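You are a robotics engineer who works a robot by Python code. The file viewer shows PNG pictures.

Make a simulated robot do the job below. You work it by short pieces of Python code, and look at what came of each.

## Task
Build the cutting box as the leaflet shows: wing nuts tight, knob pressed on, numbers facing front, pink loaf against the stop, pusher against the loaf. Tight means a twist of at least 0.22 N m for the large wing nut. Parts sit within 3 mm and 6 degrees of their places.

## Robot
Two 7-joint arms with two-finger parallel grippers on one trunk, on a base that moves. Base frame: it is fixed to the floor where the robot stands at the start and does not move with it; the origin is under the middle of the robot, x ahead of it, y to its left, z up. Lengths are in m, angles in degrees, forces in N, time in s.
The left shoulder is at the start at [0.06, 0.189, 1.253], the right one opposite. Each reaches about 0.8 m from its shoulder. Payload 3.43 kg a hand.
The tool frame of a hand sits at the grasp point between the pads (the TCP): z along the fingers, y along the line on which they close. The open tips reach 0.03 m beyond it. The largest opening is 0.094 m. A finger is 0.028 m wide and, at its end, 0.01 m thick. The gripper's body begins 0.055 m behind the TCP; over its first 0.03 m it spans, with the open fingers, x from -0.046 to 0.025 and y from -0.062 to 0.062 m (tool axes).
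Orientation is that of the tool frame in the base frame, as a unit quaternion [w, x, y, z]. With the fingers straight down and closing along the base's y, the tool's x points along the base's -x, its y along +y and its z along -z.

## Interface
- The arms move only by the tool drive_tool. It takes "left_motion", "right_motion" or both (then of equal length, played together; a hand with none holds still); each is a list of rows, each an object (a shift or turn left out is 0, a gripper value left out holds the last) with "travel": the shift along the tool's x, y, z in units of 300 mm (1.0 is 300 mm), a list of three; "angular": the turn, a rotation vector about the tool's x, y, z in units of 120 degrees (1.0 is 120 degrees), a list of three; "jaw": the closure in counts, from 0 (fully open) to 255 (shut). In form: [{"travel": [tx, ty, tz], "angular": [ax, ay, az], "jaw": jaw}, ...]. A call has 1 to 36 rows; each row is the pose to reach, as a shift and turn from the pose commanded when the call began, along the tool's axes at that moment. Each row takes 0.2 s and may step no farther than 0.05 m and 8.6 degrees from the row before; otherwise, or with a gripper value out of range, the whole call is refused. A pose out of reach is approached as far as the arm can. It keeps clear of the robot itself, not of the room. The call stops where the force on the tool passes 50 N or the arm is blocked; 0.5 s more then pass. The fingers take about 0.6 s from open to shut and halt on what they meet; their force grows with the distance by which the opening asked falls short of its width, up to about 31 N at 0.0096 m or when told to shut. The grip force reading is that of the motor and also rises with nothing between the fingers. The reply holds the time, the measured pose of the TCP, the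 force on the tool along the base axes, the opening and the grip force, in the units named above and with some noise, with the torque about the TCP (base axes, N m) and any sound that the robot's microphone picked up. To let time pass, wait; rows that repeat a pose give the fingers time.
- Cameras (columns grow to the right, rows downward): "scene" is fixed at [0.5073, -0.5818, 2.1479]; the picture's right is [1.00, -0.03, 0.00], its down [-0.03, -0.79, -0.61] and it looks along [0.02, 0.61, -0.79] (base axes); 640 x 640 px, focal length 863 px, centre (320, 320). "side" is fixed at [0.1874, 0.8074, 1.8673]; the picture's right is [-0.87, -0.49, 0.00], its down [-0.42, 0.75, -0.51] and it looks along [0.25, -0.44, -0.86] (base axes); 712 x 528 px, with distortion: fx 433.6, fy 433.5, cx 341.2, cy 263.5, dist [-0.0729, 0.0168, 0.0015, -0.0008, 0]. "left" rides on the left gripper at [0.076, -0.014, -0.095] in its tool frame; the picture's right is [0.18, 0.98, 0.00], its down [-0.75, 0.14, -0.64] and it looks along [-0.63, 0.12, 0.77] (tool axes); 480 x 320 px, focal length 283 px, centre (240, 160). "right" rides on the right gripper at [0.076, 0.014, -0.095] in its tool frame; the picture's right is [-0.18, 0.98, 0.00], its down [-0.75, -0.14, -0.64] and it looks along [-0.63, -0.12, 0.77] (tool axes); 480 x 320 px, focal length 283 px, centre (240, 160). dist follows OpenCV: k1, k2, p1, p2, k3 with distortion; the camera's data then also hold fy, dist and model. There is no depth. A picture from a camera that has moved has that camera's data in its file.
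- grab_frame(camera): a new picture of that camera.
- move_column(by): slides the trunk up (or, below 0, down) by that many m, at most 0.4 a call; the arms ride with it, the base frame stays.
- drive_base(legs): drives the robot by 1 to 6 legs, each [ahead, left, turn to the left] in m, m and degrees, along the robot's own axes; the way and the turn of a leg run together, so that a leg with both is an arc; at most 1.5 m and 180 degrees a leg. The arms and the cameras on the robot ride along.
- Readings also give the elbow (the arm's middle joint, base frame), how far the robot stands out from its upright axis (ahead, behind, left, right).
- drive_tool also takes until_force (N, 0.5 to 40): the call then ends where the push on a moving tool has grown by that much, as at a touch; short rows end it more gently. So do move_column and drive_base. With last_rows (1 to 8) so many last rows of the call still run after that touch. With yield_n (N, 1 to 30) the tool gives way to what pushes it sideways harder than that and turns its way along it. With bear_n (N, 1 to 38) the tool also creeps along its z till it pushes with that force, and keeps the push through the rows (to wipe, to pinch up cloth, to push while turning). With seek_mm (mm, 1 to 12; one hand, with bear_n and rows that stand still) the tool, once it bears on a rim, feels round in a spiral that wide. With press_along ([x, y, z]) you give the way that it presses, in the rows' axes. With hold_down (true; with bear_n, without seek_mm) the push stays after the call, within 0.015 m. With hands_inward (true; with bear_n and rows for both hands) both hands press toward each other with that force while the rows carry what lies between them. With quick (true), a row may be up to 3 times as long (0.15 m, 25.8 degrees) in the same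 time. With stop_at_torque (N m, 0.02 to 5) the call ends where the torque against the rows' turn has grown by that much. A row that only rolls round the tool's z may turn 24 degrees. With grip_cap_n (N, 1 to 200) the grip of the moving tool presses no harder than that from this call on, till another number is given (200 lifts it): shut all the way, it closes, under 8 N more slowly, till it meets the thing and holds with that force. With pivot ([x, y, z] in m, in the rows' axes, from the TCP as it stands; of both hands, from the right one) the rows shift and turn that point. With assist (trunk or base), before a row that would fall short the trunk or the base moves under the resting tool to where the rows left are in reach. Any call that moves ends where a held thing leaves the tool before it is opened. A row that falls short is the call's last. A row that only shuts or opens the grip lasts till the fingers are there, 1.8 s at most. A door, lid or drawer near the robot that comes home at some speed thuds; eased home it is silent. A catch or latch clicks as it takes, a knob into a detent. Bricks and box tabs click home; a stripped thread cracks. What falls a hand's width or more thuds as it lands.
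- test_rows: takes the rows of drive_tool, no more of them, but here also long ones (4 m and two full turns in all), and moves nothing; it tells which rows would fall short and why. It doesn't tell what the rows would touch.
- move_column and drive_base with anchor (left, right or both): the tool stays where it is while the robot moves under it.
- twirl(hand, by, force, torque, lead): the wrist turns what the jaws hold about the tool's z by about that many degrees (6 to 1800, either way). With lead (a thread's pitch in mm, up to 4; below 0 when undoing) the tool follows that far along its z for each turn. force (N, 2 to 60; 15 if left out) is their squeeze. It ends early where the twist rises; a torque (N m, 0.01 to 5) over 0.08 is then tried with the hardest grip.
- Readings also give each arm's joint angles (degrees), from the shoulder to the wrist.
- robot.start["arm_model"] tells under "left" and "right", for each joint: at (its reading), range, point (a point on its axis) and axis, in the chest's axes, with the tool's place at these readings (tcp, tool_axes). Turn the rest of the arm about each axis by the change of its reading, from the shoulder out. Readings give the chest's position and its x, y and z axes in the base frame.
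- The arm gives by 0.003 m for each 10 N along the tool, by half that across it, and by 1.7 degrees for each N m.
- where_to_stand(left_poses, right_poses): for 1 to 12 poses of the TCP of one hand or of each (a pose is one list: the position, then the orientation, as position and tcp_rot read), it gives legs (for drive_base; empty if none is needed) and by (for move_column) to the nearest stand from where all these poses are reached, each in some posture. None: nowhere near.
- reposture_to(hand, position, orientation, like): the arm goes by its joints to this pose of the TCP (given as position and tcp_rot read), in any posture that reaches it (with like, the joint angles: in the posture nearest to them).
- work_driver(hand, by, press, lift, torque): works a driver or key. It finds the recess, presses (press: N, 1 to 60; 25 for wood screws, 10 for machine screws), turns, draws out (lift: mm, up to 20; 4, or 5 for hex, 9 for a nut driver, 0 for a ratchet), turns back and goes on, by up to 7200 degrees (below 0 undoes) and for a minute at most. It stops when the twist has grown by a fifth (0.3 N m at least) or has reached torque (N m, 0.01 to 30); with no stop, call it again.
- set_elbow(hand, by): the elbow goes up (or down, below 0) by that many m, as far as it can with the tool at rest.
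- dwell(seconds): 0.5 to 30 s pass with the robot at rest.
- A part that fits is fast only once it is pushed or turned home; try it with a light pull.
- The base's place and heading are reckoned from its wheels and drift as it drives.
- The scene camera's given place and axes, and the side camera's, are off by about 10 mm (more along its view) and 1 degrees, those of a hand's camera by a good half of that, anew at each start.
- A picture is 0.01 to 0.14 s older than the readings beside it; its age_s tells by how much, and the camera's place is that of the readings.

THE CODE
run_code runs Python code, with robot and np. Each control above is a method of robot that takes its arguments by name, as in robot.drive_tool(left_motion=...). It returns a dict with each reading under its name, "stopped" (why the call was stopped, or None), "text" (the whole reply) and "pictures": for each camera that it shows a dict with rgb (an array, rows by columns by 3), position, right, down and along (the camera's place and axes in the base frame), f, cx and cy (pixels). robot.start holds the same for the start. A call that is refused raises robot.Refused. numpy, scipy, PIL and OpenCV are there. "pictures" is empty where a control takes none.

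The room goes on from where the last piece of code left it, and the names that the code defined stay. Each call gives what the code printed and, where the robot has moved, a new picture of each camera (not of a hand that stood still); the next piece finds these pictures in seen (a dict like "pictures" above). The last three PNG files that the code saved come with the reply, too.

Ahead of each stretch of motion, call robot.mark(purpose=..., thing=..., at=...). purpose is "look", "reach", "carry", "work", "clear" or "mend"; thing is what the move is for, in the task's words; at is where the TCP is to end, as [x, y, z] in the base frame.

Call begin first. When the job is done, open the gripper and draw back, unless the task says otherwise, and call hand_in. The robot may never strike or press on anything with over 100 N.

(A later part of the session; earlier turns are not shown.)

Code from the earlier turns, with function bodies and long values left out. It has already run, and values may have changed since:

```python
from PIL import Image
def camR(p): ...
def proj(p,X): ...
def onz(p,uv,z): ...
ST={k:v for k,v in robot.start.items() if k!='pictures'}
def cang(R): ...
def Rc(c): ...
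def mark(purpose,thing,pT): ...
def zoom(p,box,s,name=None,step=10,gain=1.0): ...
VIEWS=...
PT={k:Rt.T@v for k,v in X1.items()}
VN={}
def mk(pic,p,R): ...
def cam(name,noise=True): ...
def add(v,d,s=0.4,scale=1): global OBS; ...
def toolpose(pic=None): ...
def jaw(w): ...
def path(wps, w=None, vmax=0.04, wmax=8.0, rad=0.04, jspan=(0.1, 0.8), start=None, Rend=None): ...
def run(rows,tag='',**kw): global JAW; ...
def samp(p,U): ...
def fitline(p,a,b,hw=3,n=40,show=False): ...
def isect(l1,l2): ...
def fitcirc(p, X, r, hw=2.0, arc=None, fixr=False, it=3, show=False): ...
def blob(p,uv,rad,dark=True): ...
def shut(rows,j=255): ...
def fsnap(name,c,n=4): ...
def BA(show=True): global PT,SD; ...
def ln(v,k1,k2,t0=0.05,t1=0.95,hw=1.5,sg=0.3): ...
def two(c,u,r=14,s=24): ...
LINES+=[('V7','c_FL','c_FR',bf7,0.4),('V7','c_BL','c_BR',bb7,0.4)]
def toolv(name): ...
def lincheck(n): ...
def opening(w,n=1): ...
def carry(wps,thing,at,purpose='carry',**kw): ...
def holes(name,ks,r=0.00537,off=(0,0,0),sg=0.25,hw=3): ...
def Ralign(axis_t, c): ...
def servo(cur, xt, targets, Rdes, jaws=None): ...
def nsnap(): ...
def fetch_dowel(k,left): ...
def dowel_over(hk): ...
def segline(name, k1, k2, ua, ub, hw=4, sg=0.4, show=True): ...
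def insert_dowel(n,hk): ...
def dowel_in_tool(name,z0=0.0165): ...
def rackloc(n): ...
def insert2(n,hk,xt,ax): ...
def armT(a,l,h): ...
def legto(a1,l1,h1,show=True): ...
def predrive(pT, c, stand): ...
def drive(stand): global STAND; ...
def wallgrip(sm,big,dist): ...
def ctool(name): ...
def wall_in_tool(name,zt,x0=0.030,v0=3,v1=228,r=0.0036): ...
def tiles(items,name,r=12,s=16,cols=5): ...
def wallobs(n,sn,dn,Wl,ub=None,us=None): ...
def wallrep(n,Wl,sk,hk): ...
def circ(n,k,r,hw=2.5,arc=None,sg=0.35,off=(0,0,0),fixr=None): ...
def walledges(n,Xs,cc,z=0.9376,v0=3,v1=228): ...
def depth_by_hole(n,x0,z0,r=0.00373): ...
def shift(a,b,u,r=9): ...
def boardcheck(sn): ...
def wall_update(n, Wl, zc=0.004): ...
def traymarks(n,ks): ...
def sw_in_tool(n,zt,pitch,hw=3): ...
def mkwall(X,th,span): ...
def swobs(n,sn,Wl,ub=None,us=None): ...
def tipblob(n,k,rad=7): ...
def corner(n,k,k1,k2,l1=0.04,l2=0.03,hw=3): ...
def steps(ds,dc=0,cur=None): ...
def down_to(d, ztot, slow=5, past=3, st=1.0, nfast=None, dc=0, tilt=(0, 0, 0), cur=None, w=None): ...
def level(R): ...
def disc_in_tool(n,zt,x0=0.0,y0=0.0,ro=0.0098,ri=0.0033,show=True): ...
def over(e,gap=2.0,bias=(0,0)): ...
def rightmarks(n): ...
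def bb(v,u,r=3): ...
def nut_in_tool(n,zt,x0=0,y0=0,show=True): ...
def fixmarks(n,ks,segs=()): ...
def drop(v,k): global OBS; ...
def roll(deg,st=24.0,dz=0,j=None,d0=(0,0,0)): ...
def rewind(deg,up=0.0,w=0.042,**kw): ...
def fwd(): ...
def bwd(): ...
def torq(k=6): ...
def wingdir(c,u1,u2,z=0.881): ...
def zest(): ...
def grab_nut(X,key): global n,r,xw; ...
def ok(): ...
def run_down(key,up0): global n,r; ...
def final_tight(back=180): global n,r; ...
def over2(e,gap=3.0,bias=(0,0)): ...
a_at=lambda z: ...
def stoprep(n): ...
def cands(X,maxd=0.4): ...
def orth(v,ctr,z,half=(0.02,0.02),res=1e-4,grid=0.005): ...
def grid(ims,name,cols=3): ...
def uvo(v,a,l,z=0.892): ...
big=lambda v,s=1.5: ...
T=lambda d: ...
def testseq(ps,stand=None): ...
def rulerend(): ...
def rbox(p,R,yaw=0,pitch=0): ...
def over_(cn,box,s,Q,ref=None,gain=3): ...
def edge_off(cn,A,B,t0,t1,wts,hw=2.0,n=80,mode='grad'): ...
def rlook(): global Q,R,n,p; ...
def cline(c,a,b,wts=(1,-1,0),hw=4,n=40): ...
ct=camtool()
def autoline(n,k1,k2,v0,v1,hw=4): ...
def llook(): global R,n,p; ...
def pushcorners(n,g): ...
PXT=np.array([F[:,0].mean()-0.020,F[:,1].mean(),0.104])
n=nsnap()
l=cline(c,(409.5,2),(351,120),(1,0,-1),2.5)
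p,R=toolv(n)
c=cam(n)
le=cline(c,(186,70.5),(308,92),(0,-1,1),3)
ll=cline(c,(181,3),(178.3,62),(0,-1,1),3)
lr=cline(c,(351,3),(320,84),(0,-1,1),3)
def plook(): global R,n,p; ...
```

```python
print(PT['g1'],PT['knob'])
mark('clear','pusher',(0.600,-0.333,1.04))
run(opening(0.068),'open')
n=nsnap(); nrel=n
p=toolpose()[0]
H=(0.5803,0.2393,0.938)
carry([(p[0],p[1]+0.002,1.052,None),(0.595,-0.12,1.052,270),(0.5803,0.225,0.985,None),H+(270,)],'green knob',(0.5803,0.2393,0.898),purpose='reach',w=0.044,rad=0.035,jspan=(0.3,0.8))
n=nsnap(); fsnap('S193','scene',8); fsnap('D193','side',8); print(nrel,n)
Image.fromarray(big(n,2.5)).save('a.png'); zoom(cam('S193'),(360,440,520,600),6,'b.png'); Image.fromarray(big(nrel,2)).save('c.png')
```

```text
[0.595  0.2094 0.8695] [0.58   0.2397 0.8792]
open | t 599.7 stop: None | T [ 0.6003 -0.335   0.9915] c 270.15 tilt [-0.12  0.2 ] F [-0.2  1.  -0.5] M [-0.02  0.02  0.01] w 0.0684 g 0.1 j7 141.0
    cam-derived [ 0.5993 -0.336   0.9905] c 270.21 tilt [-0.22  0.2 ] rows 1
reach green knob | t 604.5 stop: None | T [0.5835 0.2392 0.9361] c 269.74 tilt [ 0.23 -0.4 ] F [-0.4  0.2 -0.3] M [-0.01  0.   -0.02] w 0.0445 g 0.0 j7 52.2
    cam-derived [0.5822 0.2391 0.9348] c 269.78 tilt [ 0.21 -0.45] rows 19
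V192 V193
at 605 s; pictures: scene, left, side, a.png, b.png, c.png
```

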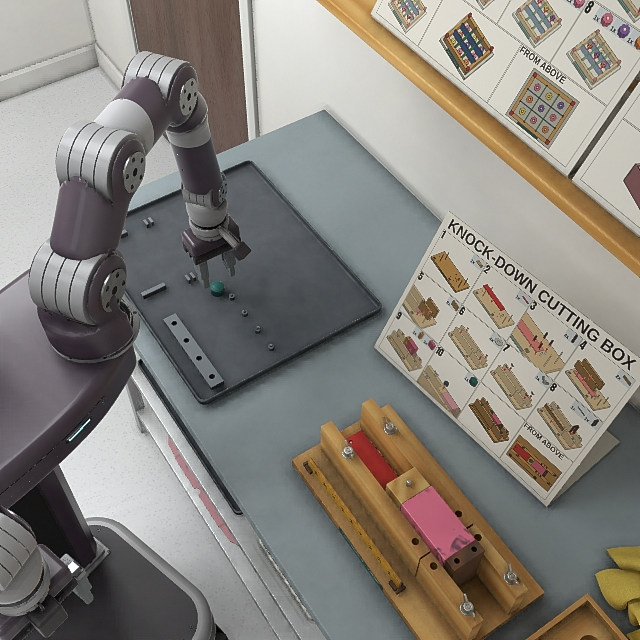

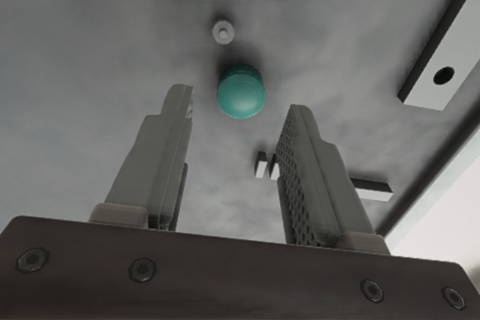

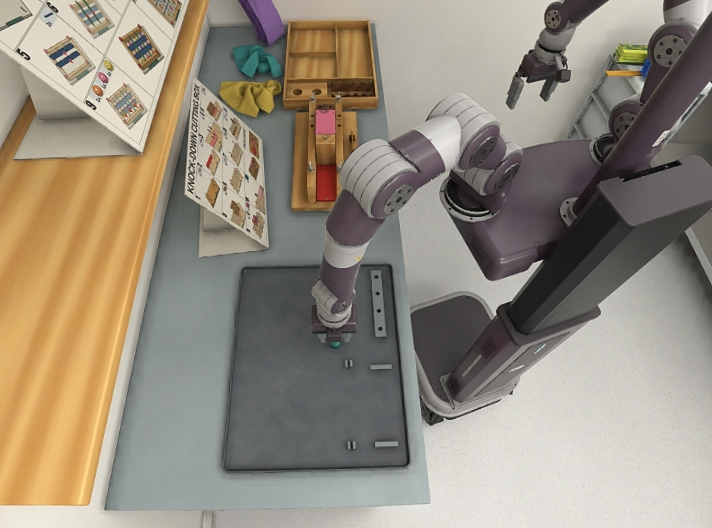

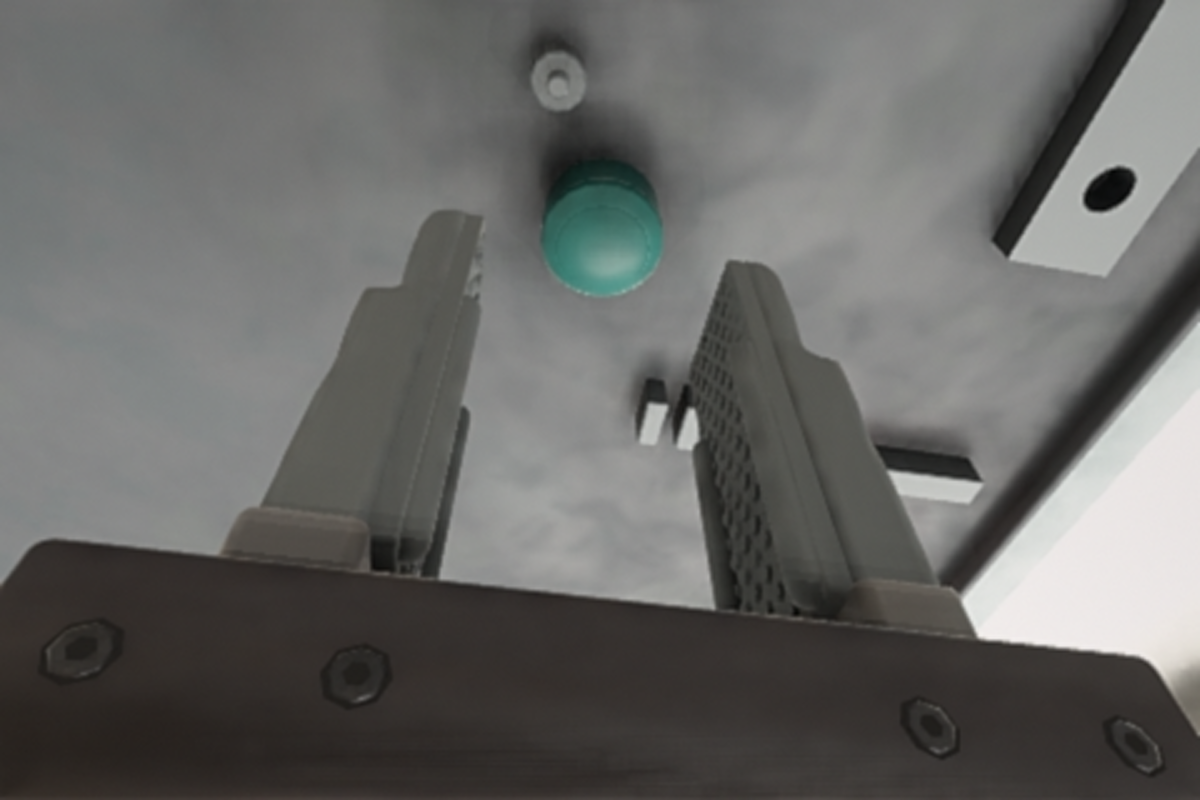

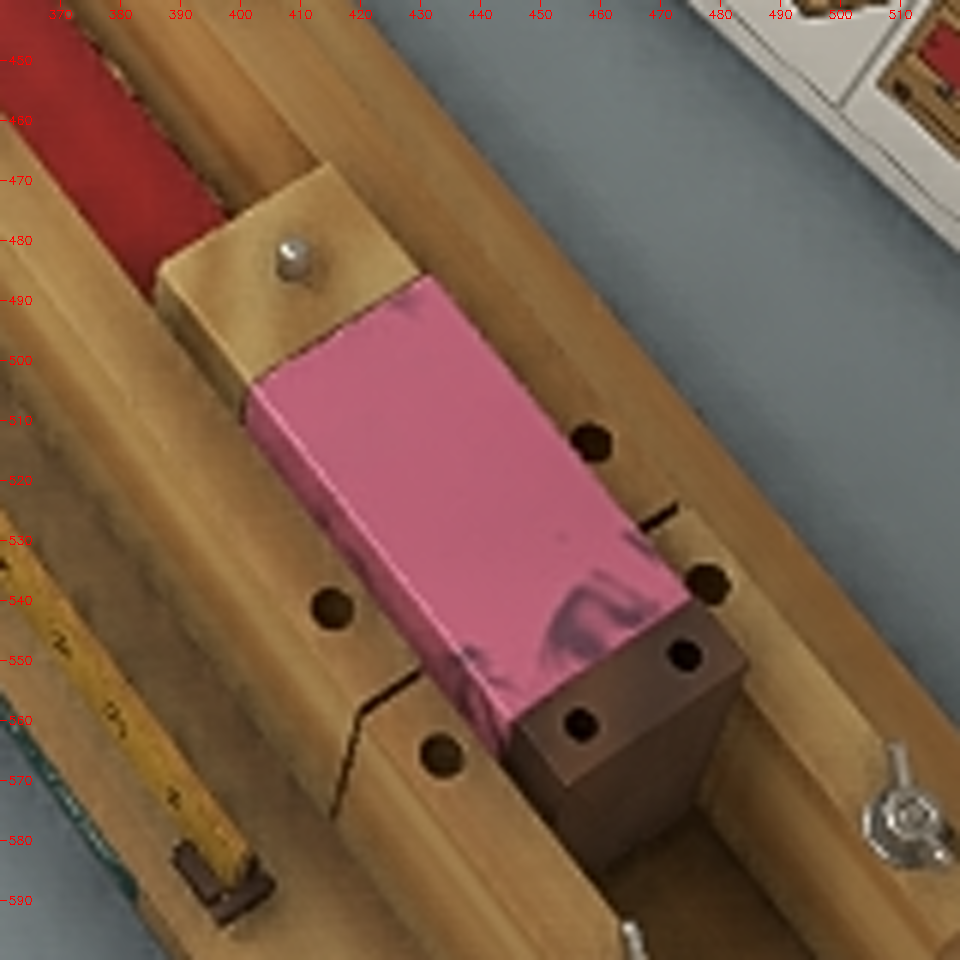

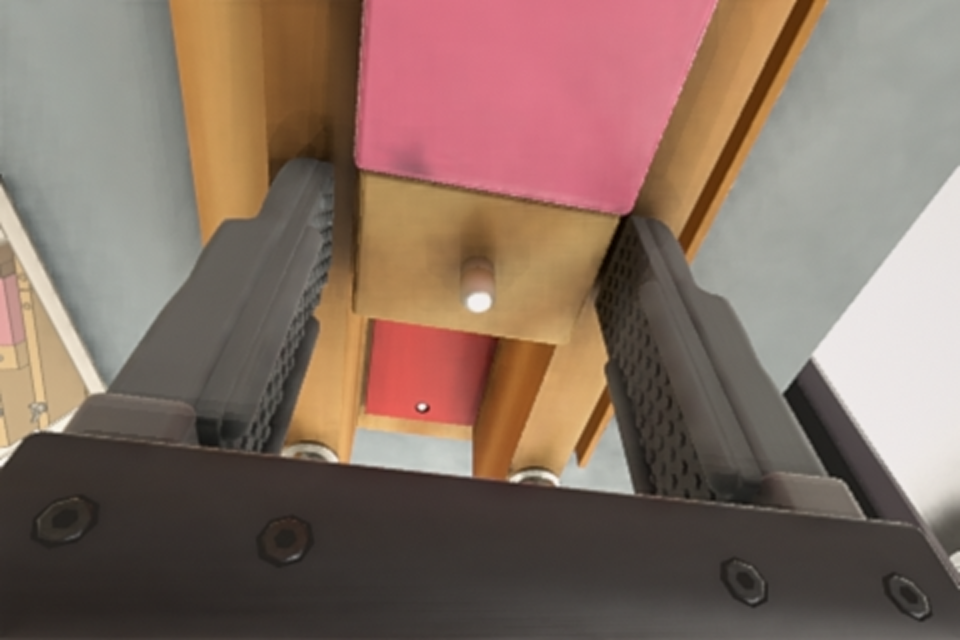

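```python
circ(n,'knob',0.0138,hw=4,sg=0.4); circ(n,'rdw1',0.0052,hw=4,sg=0.4); BA(show=False); p,R=toolv(n); print(p,PT['knob'],(PT['knob']-p)@R)
G=(PT['knob'][0],PT['knob'][1],0.8985)
rows=path([(G[0],G[1],0.915,270),G+(270,)],w=0.040,vmax=0.018,rad=0.01,start=toolv(n))
mark('reach','green knob',G); run(rows,'down')
n=nsnap(); circ(n,'knob',0.0138,hw=6,sg=0.4); BA(show=False); p,R=toolv(n); print(p,PT['knob'],(PT['knob']-p)@R); Image.fromarray(big(n,2.5)).save('a.png')
```

```text
circ [0.5806 0.2396 0.8792] d 27.63 mm mad 0.16 mm
circ [0.4711 0.2085 0.8735] d 10.40 mm mad 0.07 mm
[0.5816 0.2392 0.9349] [0.58   0.2397 0.8793] [-0.0008  0.0018  0.0556]
down | t 605.6 stop: None | T [0.5815 0.2407 0.9009] c 270.25 tilt [0. 0.] F [-0.8  0.2 -0.2] M [-0.02  0.01  0.01] w 0.0401 g 0.0 j7 55.4
    cam-derived [0.5806 0.2383 0.8992] c 270.23 tilt [0.1  0.01] rows 4
circ [0.5809 0.2383 0.8793] d 27.10 mm mad 0.16 mm
[0.5799 0.2392 0.8998] [0.58   0.2397 0.8792] [-0.0005 -0.0001  0.0206]
at 606 s; pictures: scene, left, side, a.png
```

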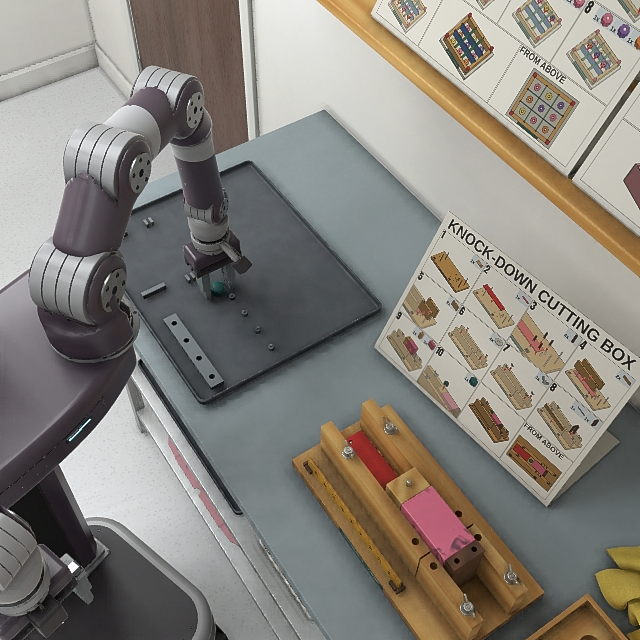

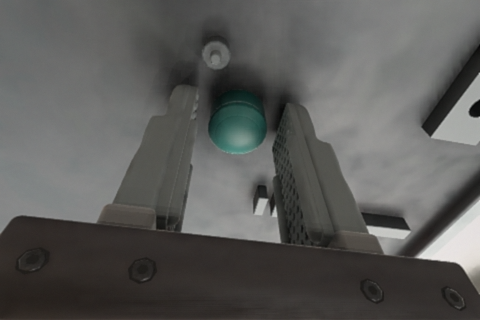

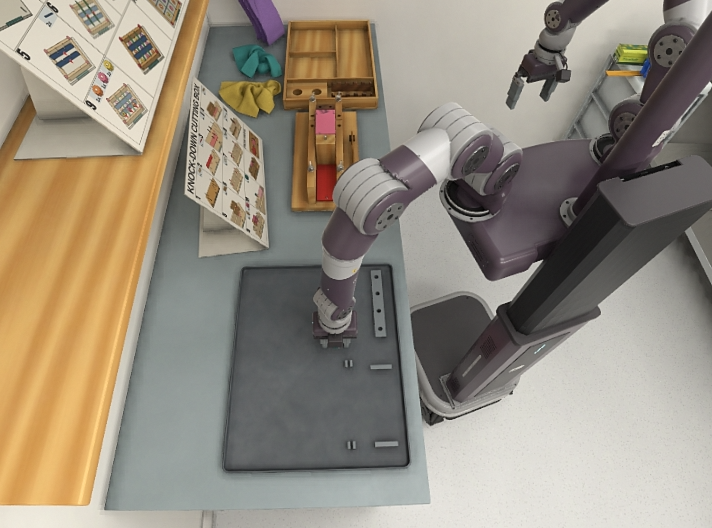

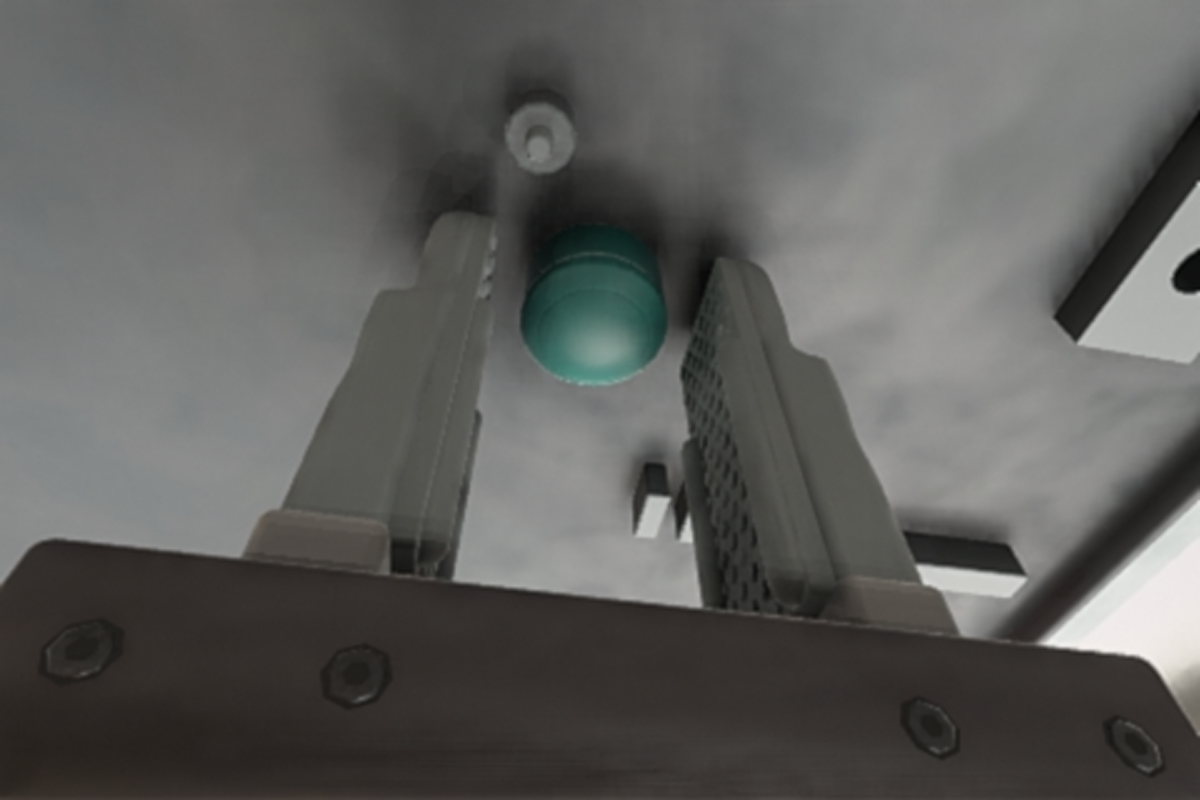

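```python
rows=steps([(0,0,-1.0),(0,0,-1.7)]); rows[0]['jaw']=jaw(0.036); rows[1]['jaw']=jaw(0.033)
run(shut(rows),'shut'); n=nsnap(); nK=n; p,R=toolv(n); print(p)
ck=dict(ct); ck['rgb']=cam(n)['rgb']; tiles([(n,(238,122))],'a.png',r=44,s=10,cols=1)
for z in(0.0175,0.019,0.0205): fitcirc(mk(VIEWS[n]['pic'],ct['position'],camR(ct)),(0,0,z),0.0138,hw=4,show=True)
```

```text
shut | t 606.9 stop: None | T [0.5811 0.2421 0.9009] c 270.16 tilt [0. 0.] F [ 0.2  0.7 -0.9] M [ 0.01  0.03 -0.01] w 0.0266 g 31.4 j7 55.4
    cam-derived [0.5812 0.2396 0.8985] c 270.28 tilt [0.07 0.04] rows 3
[0.5812 0.2396 0.8985]
circ [ 0.0006 -0.0002  0.0175] d 26.39 mm mad 0.15 mm
circ [ 0.0002 -0.0003  0.019 ] d 27.42 mm mad 0.22 mm
circ [-0.      0.0006  0.0205] d 29.11 mm mad 0.26 mm
at 607 s; pictures: scene, left, side, a.png
```

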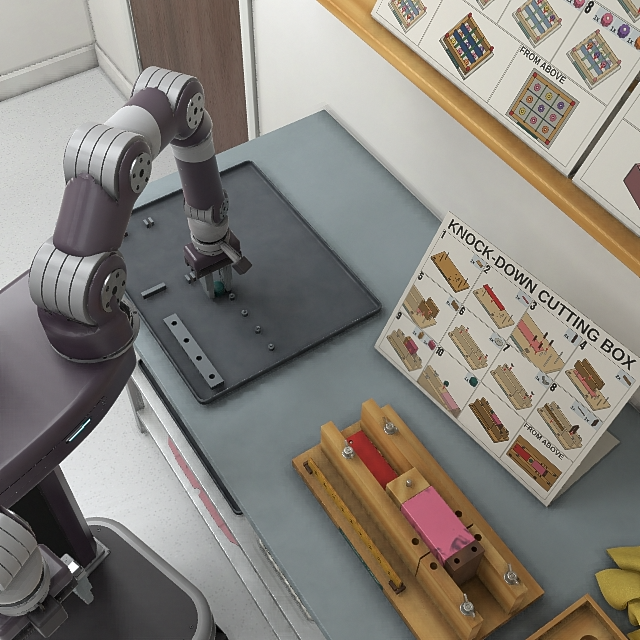

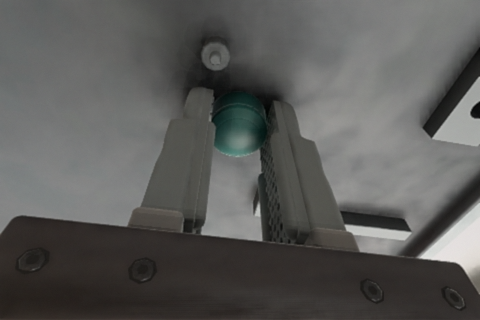

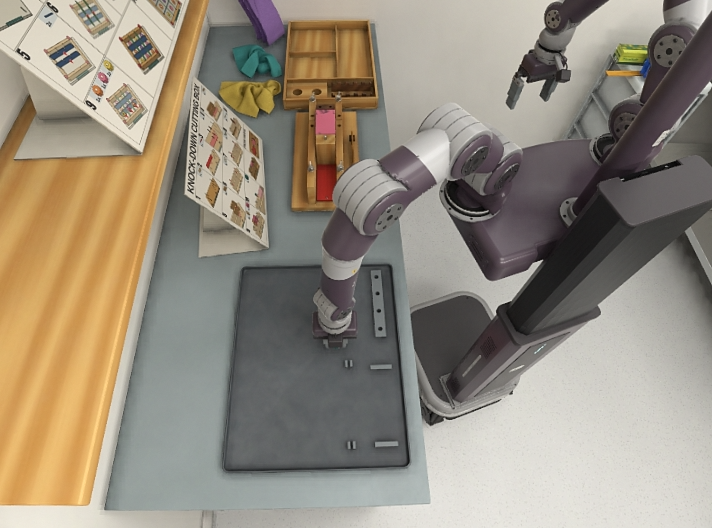

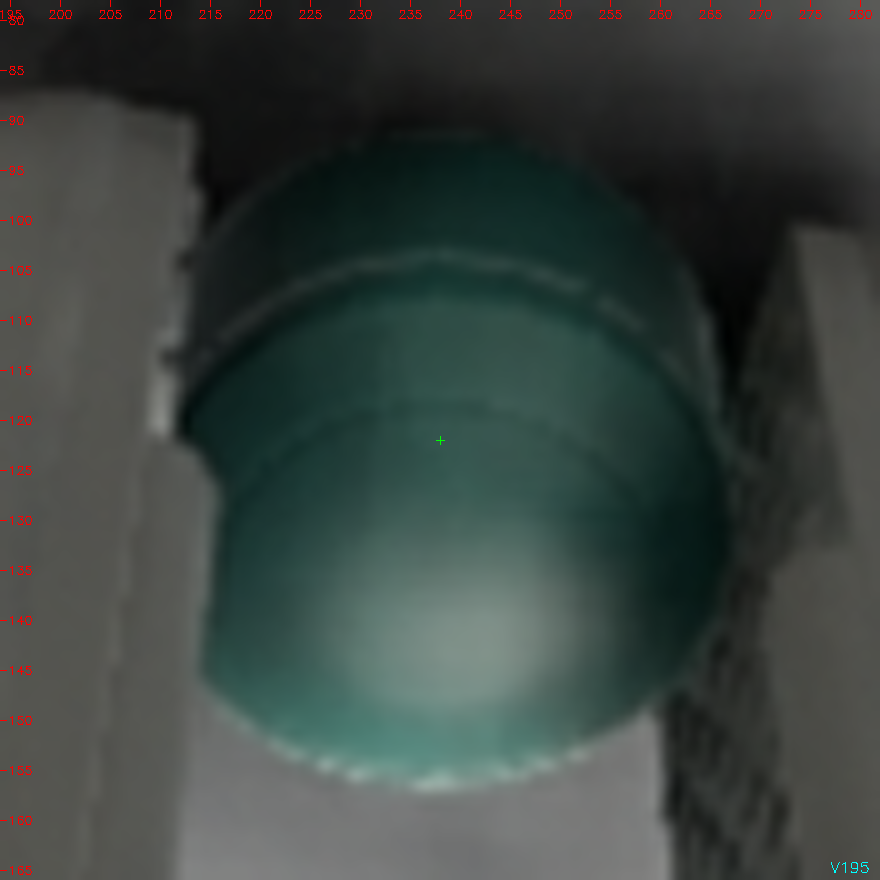

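```python
KXT=np.array([0.0,-0.0001,0.0353])
p=toolpose()[0]
carry([(p[0],p[1],0.96,None),(0.59,0.08,1.06,270),(0.600,-0.26,1.068,None),(0.6005,-0.3357,1.057,270)],'green knob',(0.6005,-0.3357,1.007),rad=0.045,vmax=0.04)
n=nsnap(); fsnap('S196','scene',8); print(n); Image.fromarray(big(n,2.5)).save('a.png'); tiles([(n,(242,90)),('V192',(240,140))],'b.png',r=30,s=12,cols=2)
```

```text
carry green knob | t 611.9 stop: None | T [ 0.5962 -0.3348  1.0539] c 269.75 tilt [-0.06  0.1 ] F [-0.2  0.1 -0.1] M [0.01 0.02 0.04] w 0.0266 g 31.4 j7 141.1
    cam-derived [ 0.5958 -0.3364  1.0536] c 269.78 tilt [-0.11  0.11] rows 19
V196
at 612 s; pictures: scene, left, side, a.png, b.png
```

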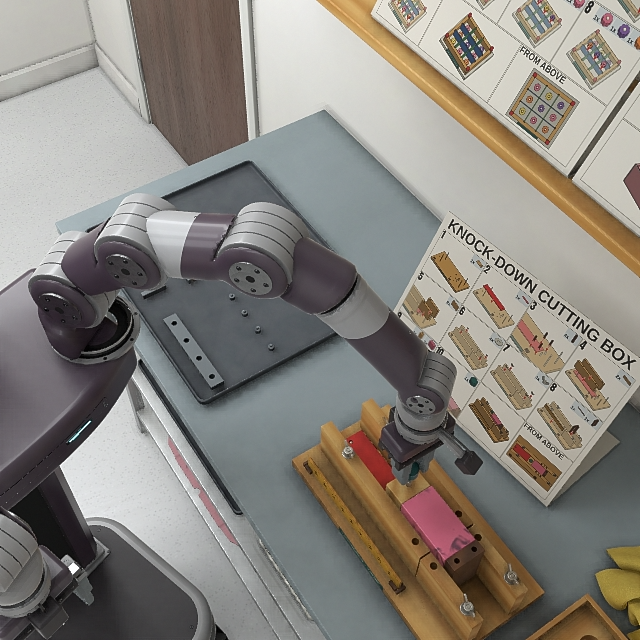

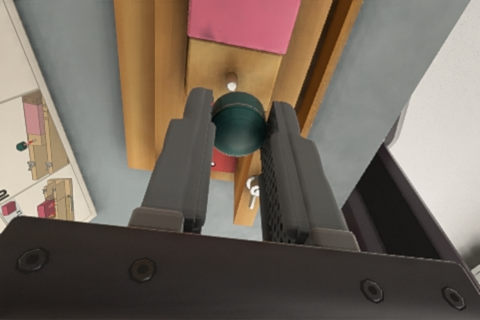

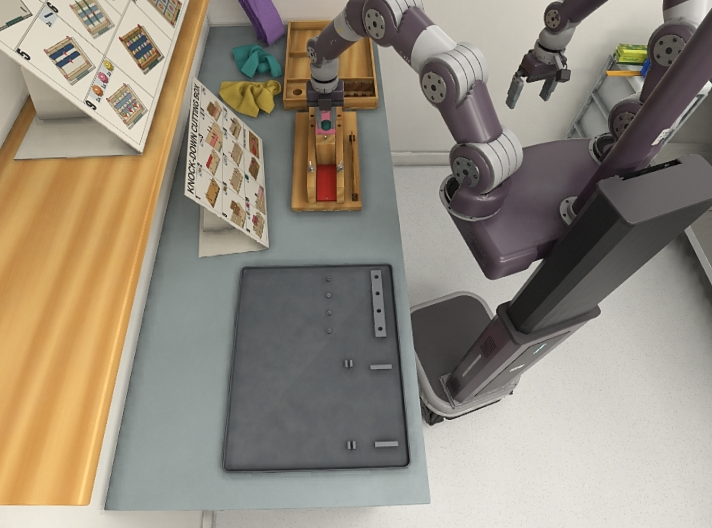

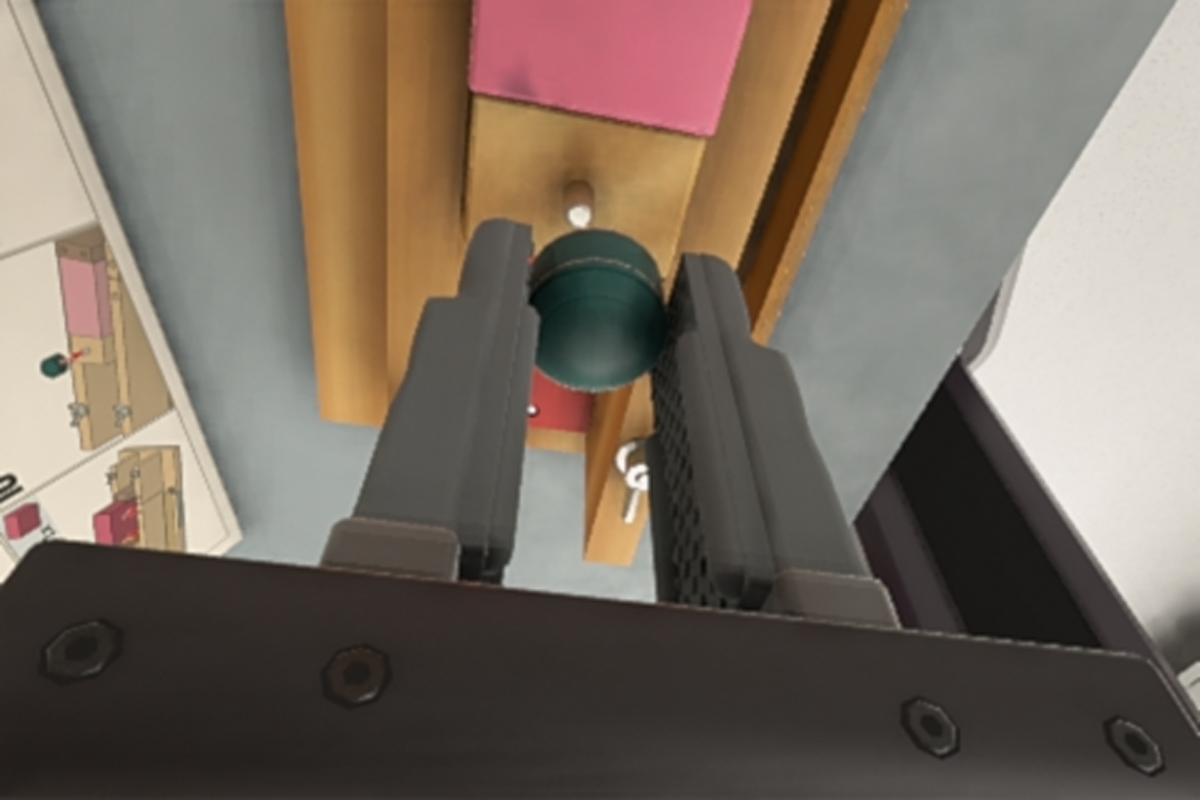

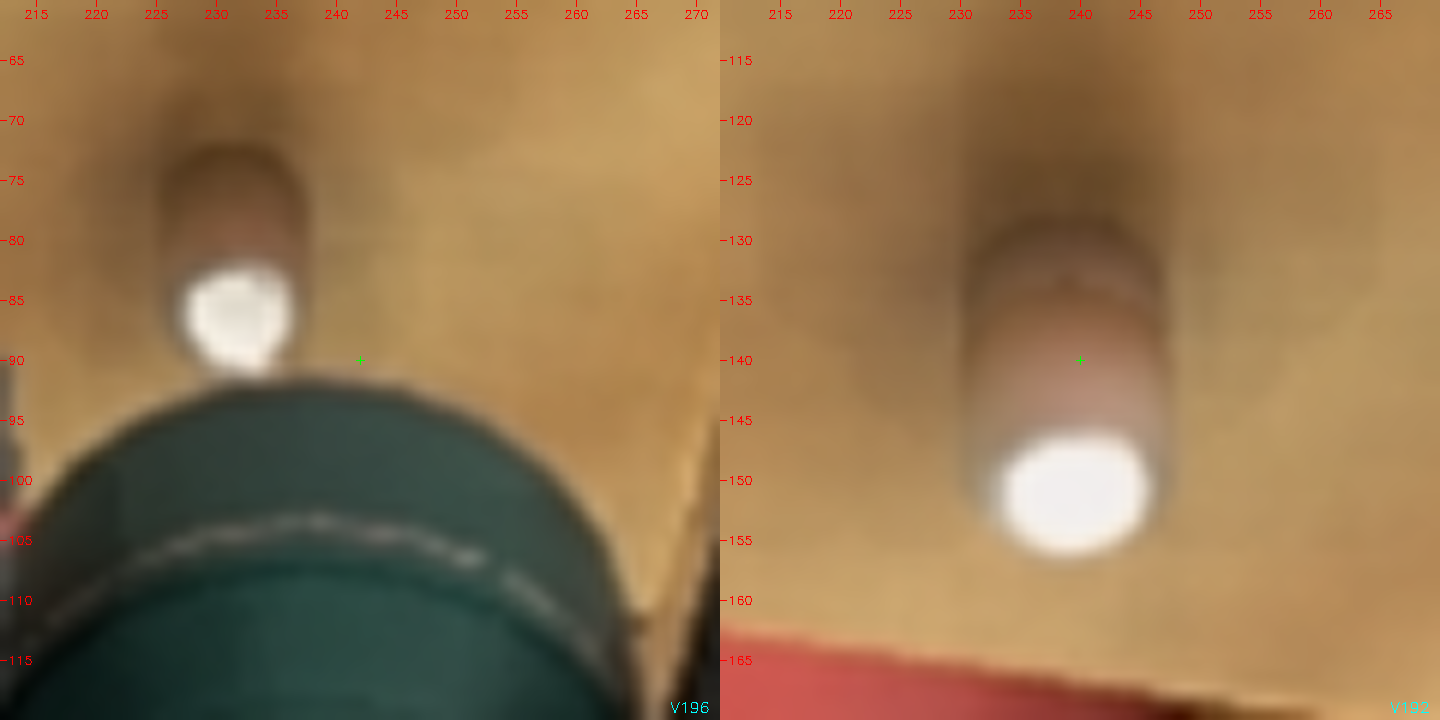

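```python
def boardlines(n,v1=130,v2=120):
    c=cam(n); autoline(n,'c_BL','c_BR',3,v1)
    U=proj(c,np.linspace(PT['c_FL'],PT['c_FR'],800)); l=cline(c,U[np.abs(U[:,1]-3).argmin()],U[np.abs(U[:,1]-v2).argmin()],(1,0,-1),3); LINES.append((n,'c_FL','c_FR',l,0.4))
def loafends(n,sg=0.3):
    c=cam(n); B,F=proj(c,[PT['lqB'],PT['lqF']]); w=(0,-1,1)
    def side(k):
        U=proj(c,np.linspace(PT[k]+[0,-0.003,0],PT[k]+[0,-0.05,0],200)); U=U[U[:,1]>3]; return cline(c,U[0],U[-1],w,4)
    sb,sf=side('lqB'),side('lqF'); e=cline(c,B+(F-B)*0.08,B+(F-B)*0.92,w,5)
    add(n,{'lqB':isect(sb,e),'lqF':isect(sf,e)},sg); print(isect(sb,e).round(1),isect(sf,e).round(1))
PT['lqB']=np.array([0.6292,-0.3558,0.972]);PT['lqF']=np.array([0.570,-0.3558,0.972]);PT['pinP']=np.array([0.6005,-0.3357,0.983])
for v,u in(('V192',(239.5,151.1)),(n,(231.7,86.3))):
    boardlines(v,130 if v=='V192' else 160); loafends(v); add(v,{'pinP':u},0.3)
add('V192',{'pinLt':blob(cam('V192'),(211.2,203.7),4,dark=False)},0.5)
c=cam(n); add(n,{'c_BL':isect(fitline(c,(115,5),(127,160),3),fitline(c,(131,168),(150,170),3))},0.4)
us=blob(cam('S193'),(408.5,482),3,dark=False); print(us); add('S193',{'pinP':us},0.6)
BA(); print({k:PT[k] for k in('pinP','lqB','lqF')},SD['p','pinP']*1e3)
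def krep():
    p,R=toolv(n); e=(p+R@KXT-PT['pinP'])*1e3; print(n,'tool',p,'c %.2f'%cang(R),np.degrees(R[:2,2]).round(2),'knob foot - pin top',e.round(2)); return e
e=krep()
kc=mk(VIEWS[n]['pic'],ct['position'],camR(ct))
for z in(0.034,0.0353,0.0365): fitcirc(kc,(0,0,z),0.0139,hw=2.5,arc=(-65,50),fixr=True,show=True)
fitcirc(kc,(0,0,0.0193),0.0138,hw=2.5,show=True)
```

```text
line mad 0.09 g 17.9
mad 0.04 mad 0.08 mad 0.05 mad 0.05 [177.   84.3] [314.5 108.5]
line mad 0.1 g 17.6
mad 0.06 mad 0.07 mad 0.03 mad 0.06 [187.3  36.9] [285.4  55.6]
[407.955 481.95 ]
left [-0.4 -0.9  6.3] [ 0.15  0.52 -0.02] +- [0.1 0.3 0.4] [0.04 0.03 0.03] tip [-0.2  0.6 -0.5] 1.0 cam [ 0.0726 -0.0138 -0.0896]
drift {6: array([-1.03, 10.8 ,  1.7 ]), 7: array([-0.96, 11.11,  1.8 ])}
V194 [-0.67  0.76  0.59] [0.027 0.018 0.008]
V196 [ 0.29 -0.31 -0.47] [-0.071 -0.038 -0.053]
  bad L0 [('nut2', array([-1.4,  0.6]))]
  bad V1 [('c_FL', array([-1.4, -0.1])), ('h_FL', array([1.4, 0.5]))]
  bad V92 [('rdw2', array([0.5, 2.3]))]
  bad V162 [('sBRt', array([-0.1,  1.1]))]
{'pinP': array([ 0.5996, -0.3349,  0.9829]), 'lqB': array([ 0.6292, -0.3551,  0.9712]), 'lqF': array([ 0.5703, -0.3551,  0.9713])} [1.3788 1.2778 1.2972]
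V196 tool [ 0.5962 -0.3369  1.053 ] c 269.72 [-0.07  0.04] knob foot - pin top [-3.28 -1.96 34.83]
circ [-0.0008 -0.      0.034 ] d 27.80 mm mad 0.05 mm
circ [-0.0014  0.0001  0.0353] d 27.80 mm mad 0.05 mm
circ [-0.002   0.0002  0.0365] d 27.80 mm mad 0.04 mm
circ [ 0.0001 -0.      0.0193] d 27.93 mm mad 0.20 mm
at 612 s; pictures: none, as the robot has not moved
```

```python
def gfit(c,X,r,arc,w=(-1,1,0),hw=2.5):
    X=np.array(X,float); an=np.radians(np.linspace(arc[0],arc[1],40)); U=np.stack([np.cos(an),np.sin(an),0*an],1)
    s=np.arange(-0.0014,0.00141,0.00005); P_=X+(r+s)[None,:,None]*U[:,None,:]; I=samp(c,proj(c,P_.reshape(-1,3)).reshape(40,-1,2))@np.array(w,float)
    g=np.clip(-np.gradient(I,axis=1),0,None); ww=np.clip(g-0.6*g.max(1,keepdims=True),0,None); o=ww@s/ww.sum(1)
    f=np.linalg.lstsq(np.c_[U[:,:2],np.ones(40)],o,rcond=None)[0]; print('shift',(f[:2]*1e3).round(2),'r',round((r+f[2])*1e3,2),'mean radial',round(1e3*(r+o.mean()),2))
K0=np.r_[PT['knob'][:2],0.8633]
gfit(cam('V193'),K0,0.0135,(210,330)); gfit(cam('V194'),K0,0.0135,(210,330)); gfit(cam('V60'),K0,0.0135,(-110,20)); gfit(cam('V92'),K0,0.0135,(-120,0))
print('held'); gfit(kc,(0,0,0.0353),0.013,(-55,50)); gfit(mk(VIEWS[nK]['pic'],ct['position'],camR(ct)),(0,0,0.0353),0.013,(-55,50))
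print('far side'); gfit(cam('V193'),PT['knob'],0.0138,(35,145)); gfit(cam('V194'),PT['knob'],0.0138,(35,145)); gfit(mk(VIEWS[nK]['pic'],ct['position'],camR(ct)),(0,0,0.0193),0.0138,(135,225));  gfit(kc,(0,0,0.0193),0.0138,(135,225))
```

```text
shift [-0.06  0.01] r 13.44 mean radial 13.44
shift [-0.05  0.31] r 13.62 mean radial 13.37
shift [-0.18 -0.1 ] r 13.41 mean radial 13.37
shift [-0.09  0.36] r 13.6 mean radial 13.3
held
shift [-1.84  0.22] r 14.06 mean radial 12.47
shift [-1.28  0.16] r 13.7 mean radial 12.6
far side
shift [-0.06  0.09] r 13.27 mean radial 13.35
shift [-0.04  0.42] r 13.0 mean radial 13.35
shift [-1.46  0.02] r 12.89 mean radial 14.2
shift [-2.12  0.04] r 12.41 mean radial 14.31
at 612 s; pictures: none, as the robot has not moved
```

```python
KXT=np.array([-0.0009,0.0001,0.0353]); e=krep()
cur=toolv(n); p,R=cur; X0=p+R@KXT; X1=PT['pinP']+[0,0,0.0045]
tg=[(X0+(X1-X0)*np.array([a,a,b]),1) for a,b in[(0.25,0.12),(0.6,0.35),(0.9,0.62),(1,0.83),(1,0.95),(1,1)]]
mark('carry','green knob',(0.5996,-0.3358,1.007))
run(servo(cur,KXT,tg,Rc(269.8)),'lower')
def klook():
    global n,e
    n=nsnap(); boardlines(n,150,110); loafends(n); BA(show=False); e=krep(); Image.fromarray(big(n,2.5)).save('a.png')
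klook()
```

```text
V196 tool [ 0.5962 -0.3369  1.053 ] c 269.72 [-0.07  0.04] knob foot - pin top [-3.48 -1.06 34.83]
lower | t 613.3 stop: None | T [ 0.6019 -0.3333  1.0237] c 269.74 tilt [-0.06  0.1 ] F [-0.6  0.7  0.1] M [-0.02 -0.01  0.01] w 0.0266 g 31.4 j7 140.5
    cam-derived [ 0.6011 -0.3347  1.0237] c 269.69 tilt [-0.1   0.18] rows 6
line mad 0.08 g 18.3
mad 0.08 mad 0.25 mad 0.04 mad 0.16 [190.9  53.3] [304.4  74.5]
V197 tool [ 0.6018 -0.3351  1.0235] c 269.71 [-0.09  0.16] knob foot - pin top [2.17 0.81 5.21]
at 613 s; pictures: scene, left, side, a.png
```

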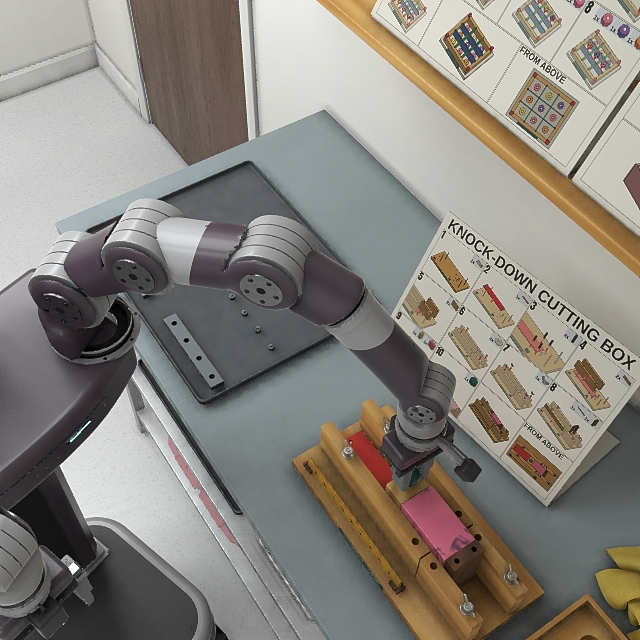

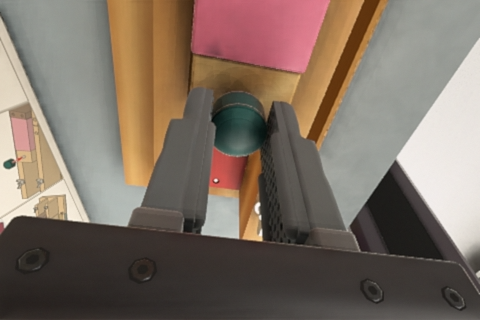

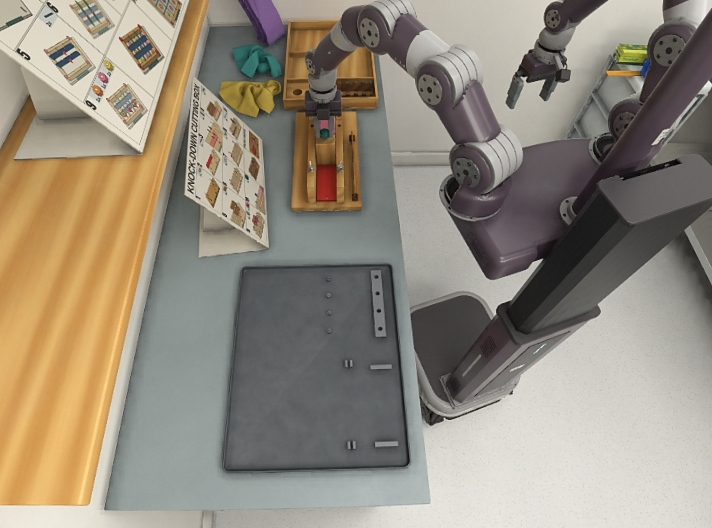

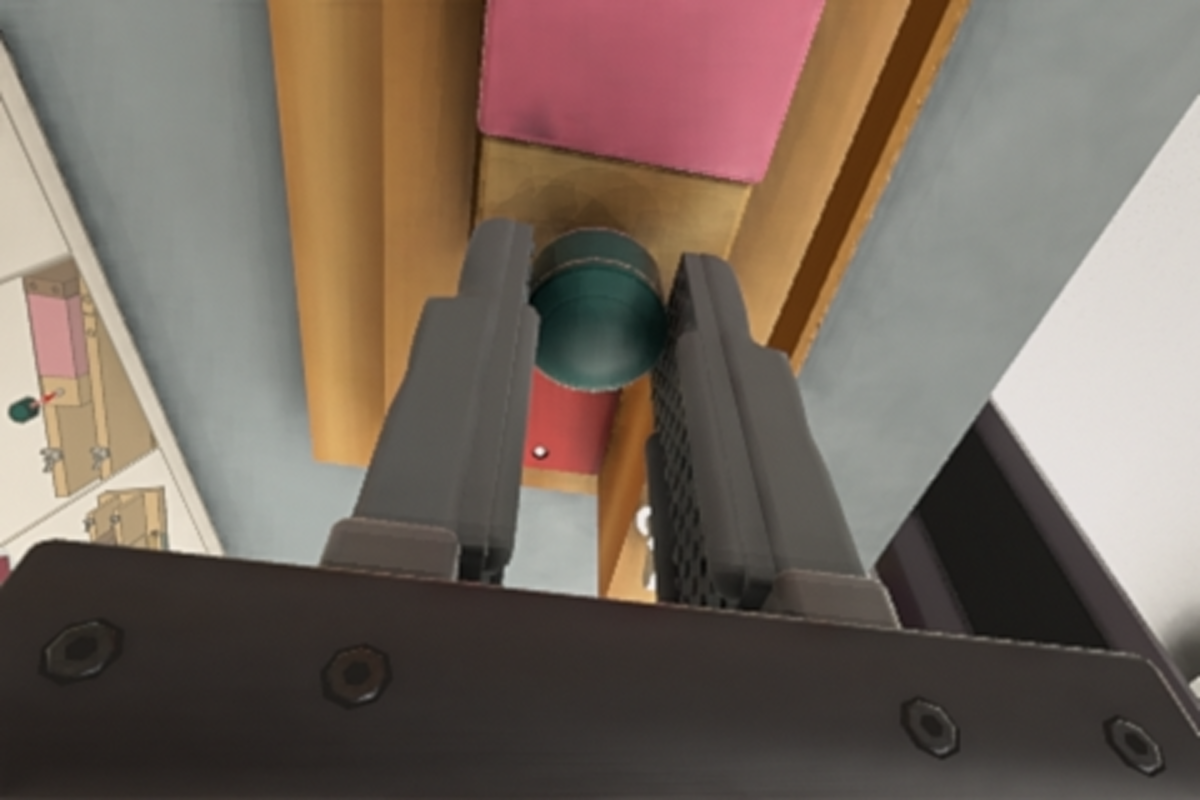

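```python
run(over(e,gap=1.5),'over'); klook()
```

```text
over | t 614.6 stop: None | T [ 0.5982 -0.3341  1.0207] c 269.74 tilt [-0.06  0.1 ] F [-0.2 -0.4  0.8] M [ 0.   -0.01 -0.01] w 0.0266 g 30.7 j7 140.8
    cam-derived [ 0.5986 -0.3355  1.0201] c 269.85 tilt [-0.13  0.09] rows 4
line mad 0.09 g 18.0
mad 0.10 mad 0.14 mad 0.06 mad 0.10 [184.2  55.1] [299.   76.2]
V198 tool [ 0.5988 -0.3356  1.0213] c 269.80 [-0.12  0.11] knob foot - pin top [-0.87  0.22  3.03]
at 615 s; pictures: scene, side, a.png
```

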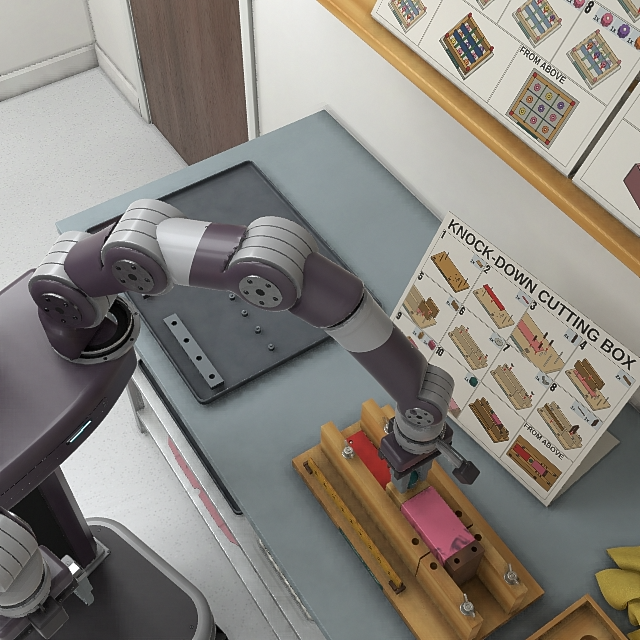

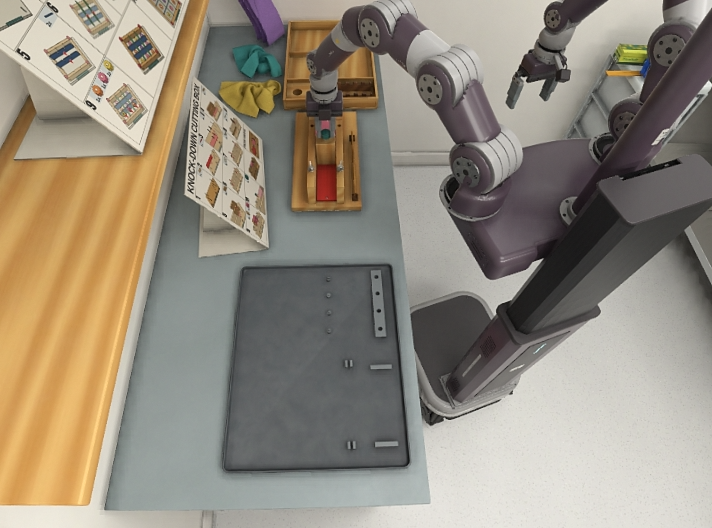

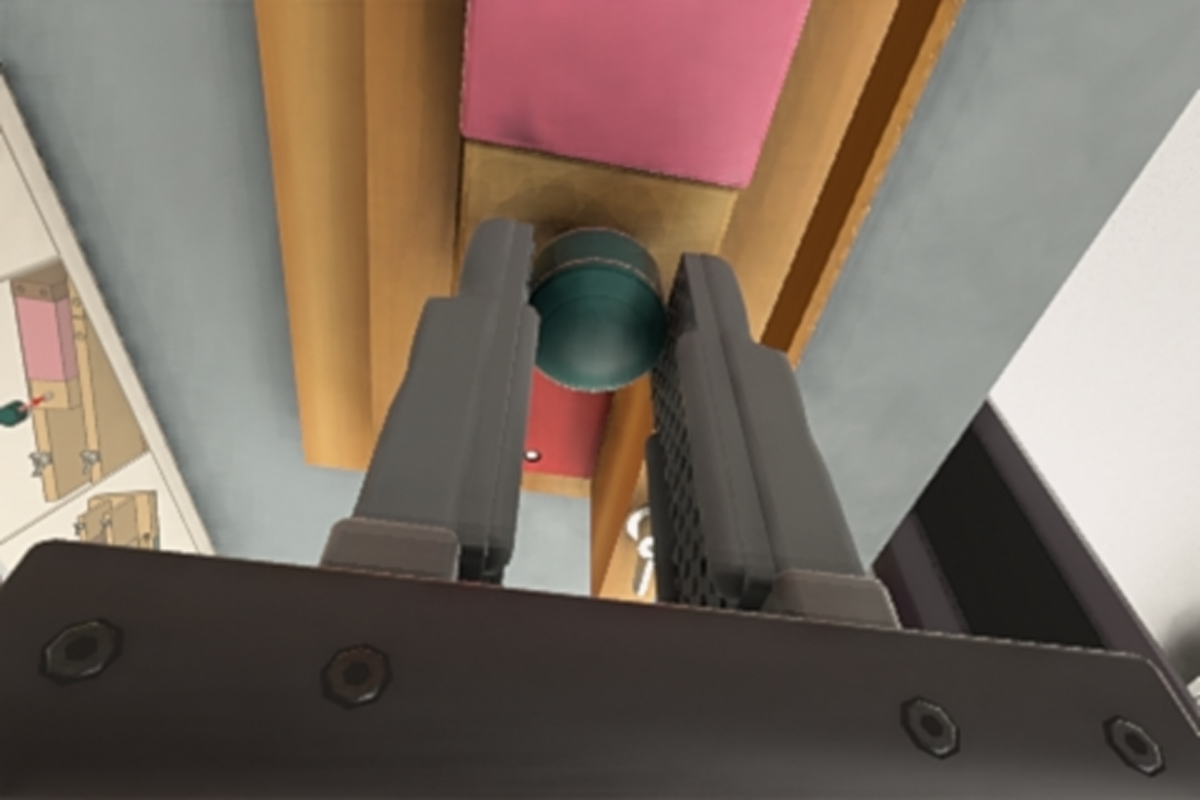

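```python
mark('work','green knob',(0.5996,-0.3358,1.007))
run(steps([(0.6*min(1,i/2),-0.1,-1.0*i) for i in range(1,18)]),'onto pin',until_force=5); print(ST.get('text','')[-300:]); klook()
```

```text
onto pin | t 618.3 stop: stopped in row 16 (left hand): the force on the tool changed by as much as was asked; the commanded pose now lies on the row's line, as far along as the tool got | T [ 0.6009 -0.3353  1.0086] c 269.74 tilt [-0.02  0.26] F [0.2 0.4 0.5] M [ 0.   -0.01  0.  ] w 0.0266 g 31.2 j7 140.8
    ["stopped in row 16 (left hand): the force on the tool changed by as much as was asked; the commanded pose now lies on the row's line, as far along as the tool got"]
    cam-derived [ 0.599  -0.3369  1.008 ] c 269.84 tilt [-0.03  0.1 ] rows 17
 31.1, 12.4]
right_elbow: [0.1616, -0.1691, 1.5497]
trunk travel left (down, up): [-0.825, 0.165]
robot x, y, heading: [-0.0026, -0.0005, -0.0]
stands out: [0.373, 0.23, 0.562, 0.266]
chest position: [0.0004, 0.0017, 1.2519]
chest axes: [[1.0, 0.0, -0.0007], [0.0, 1.0, -0.001], [0.0007, 0.001, 1.0]]
line mad 0.08 g 17.7
mad 0.11 mad 0.14 mad 0.05 mad 0.09 [182.7  66.9] [305.6  89.1]
V199 tool [ 0.5999 -0.3364  1.0086] c 269.81 [-0.04  0.12] knob foot - pin top [ 0.34 -0.43 -9.76]
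at 618 s; pictures: scene, left, side, a.png
```

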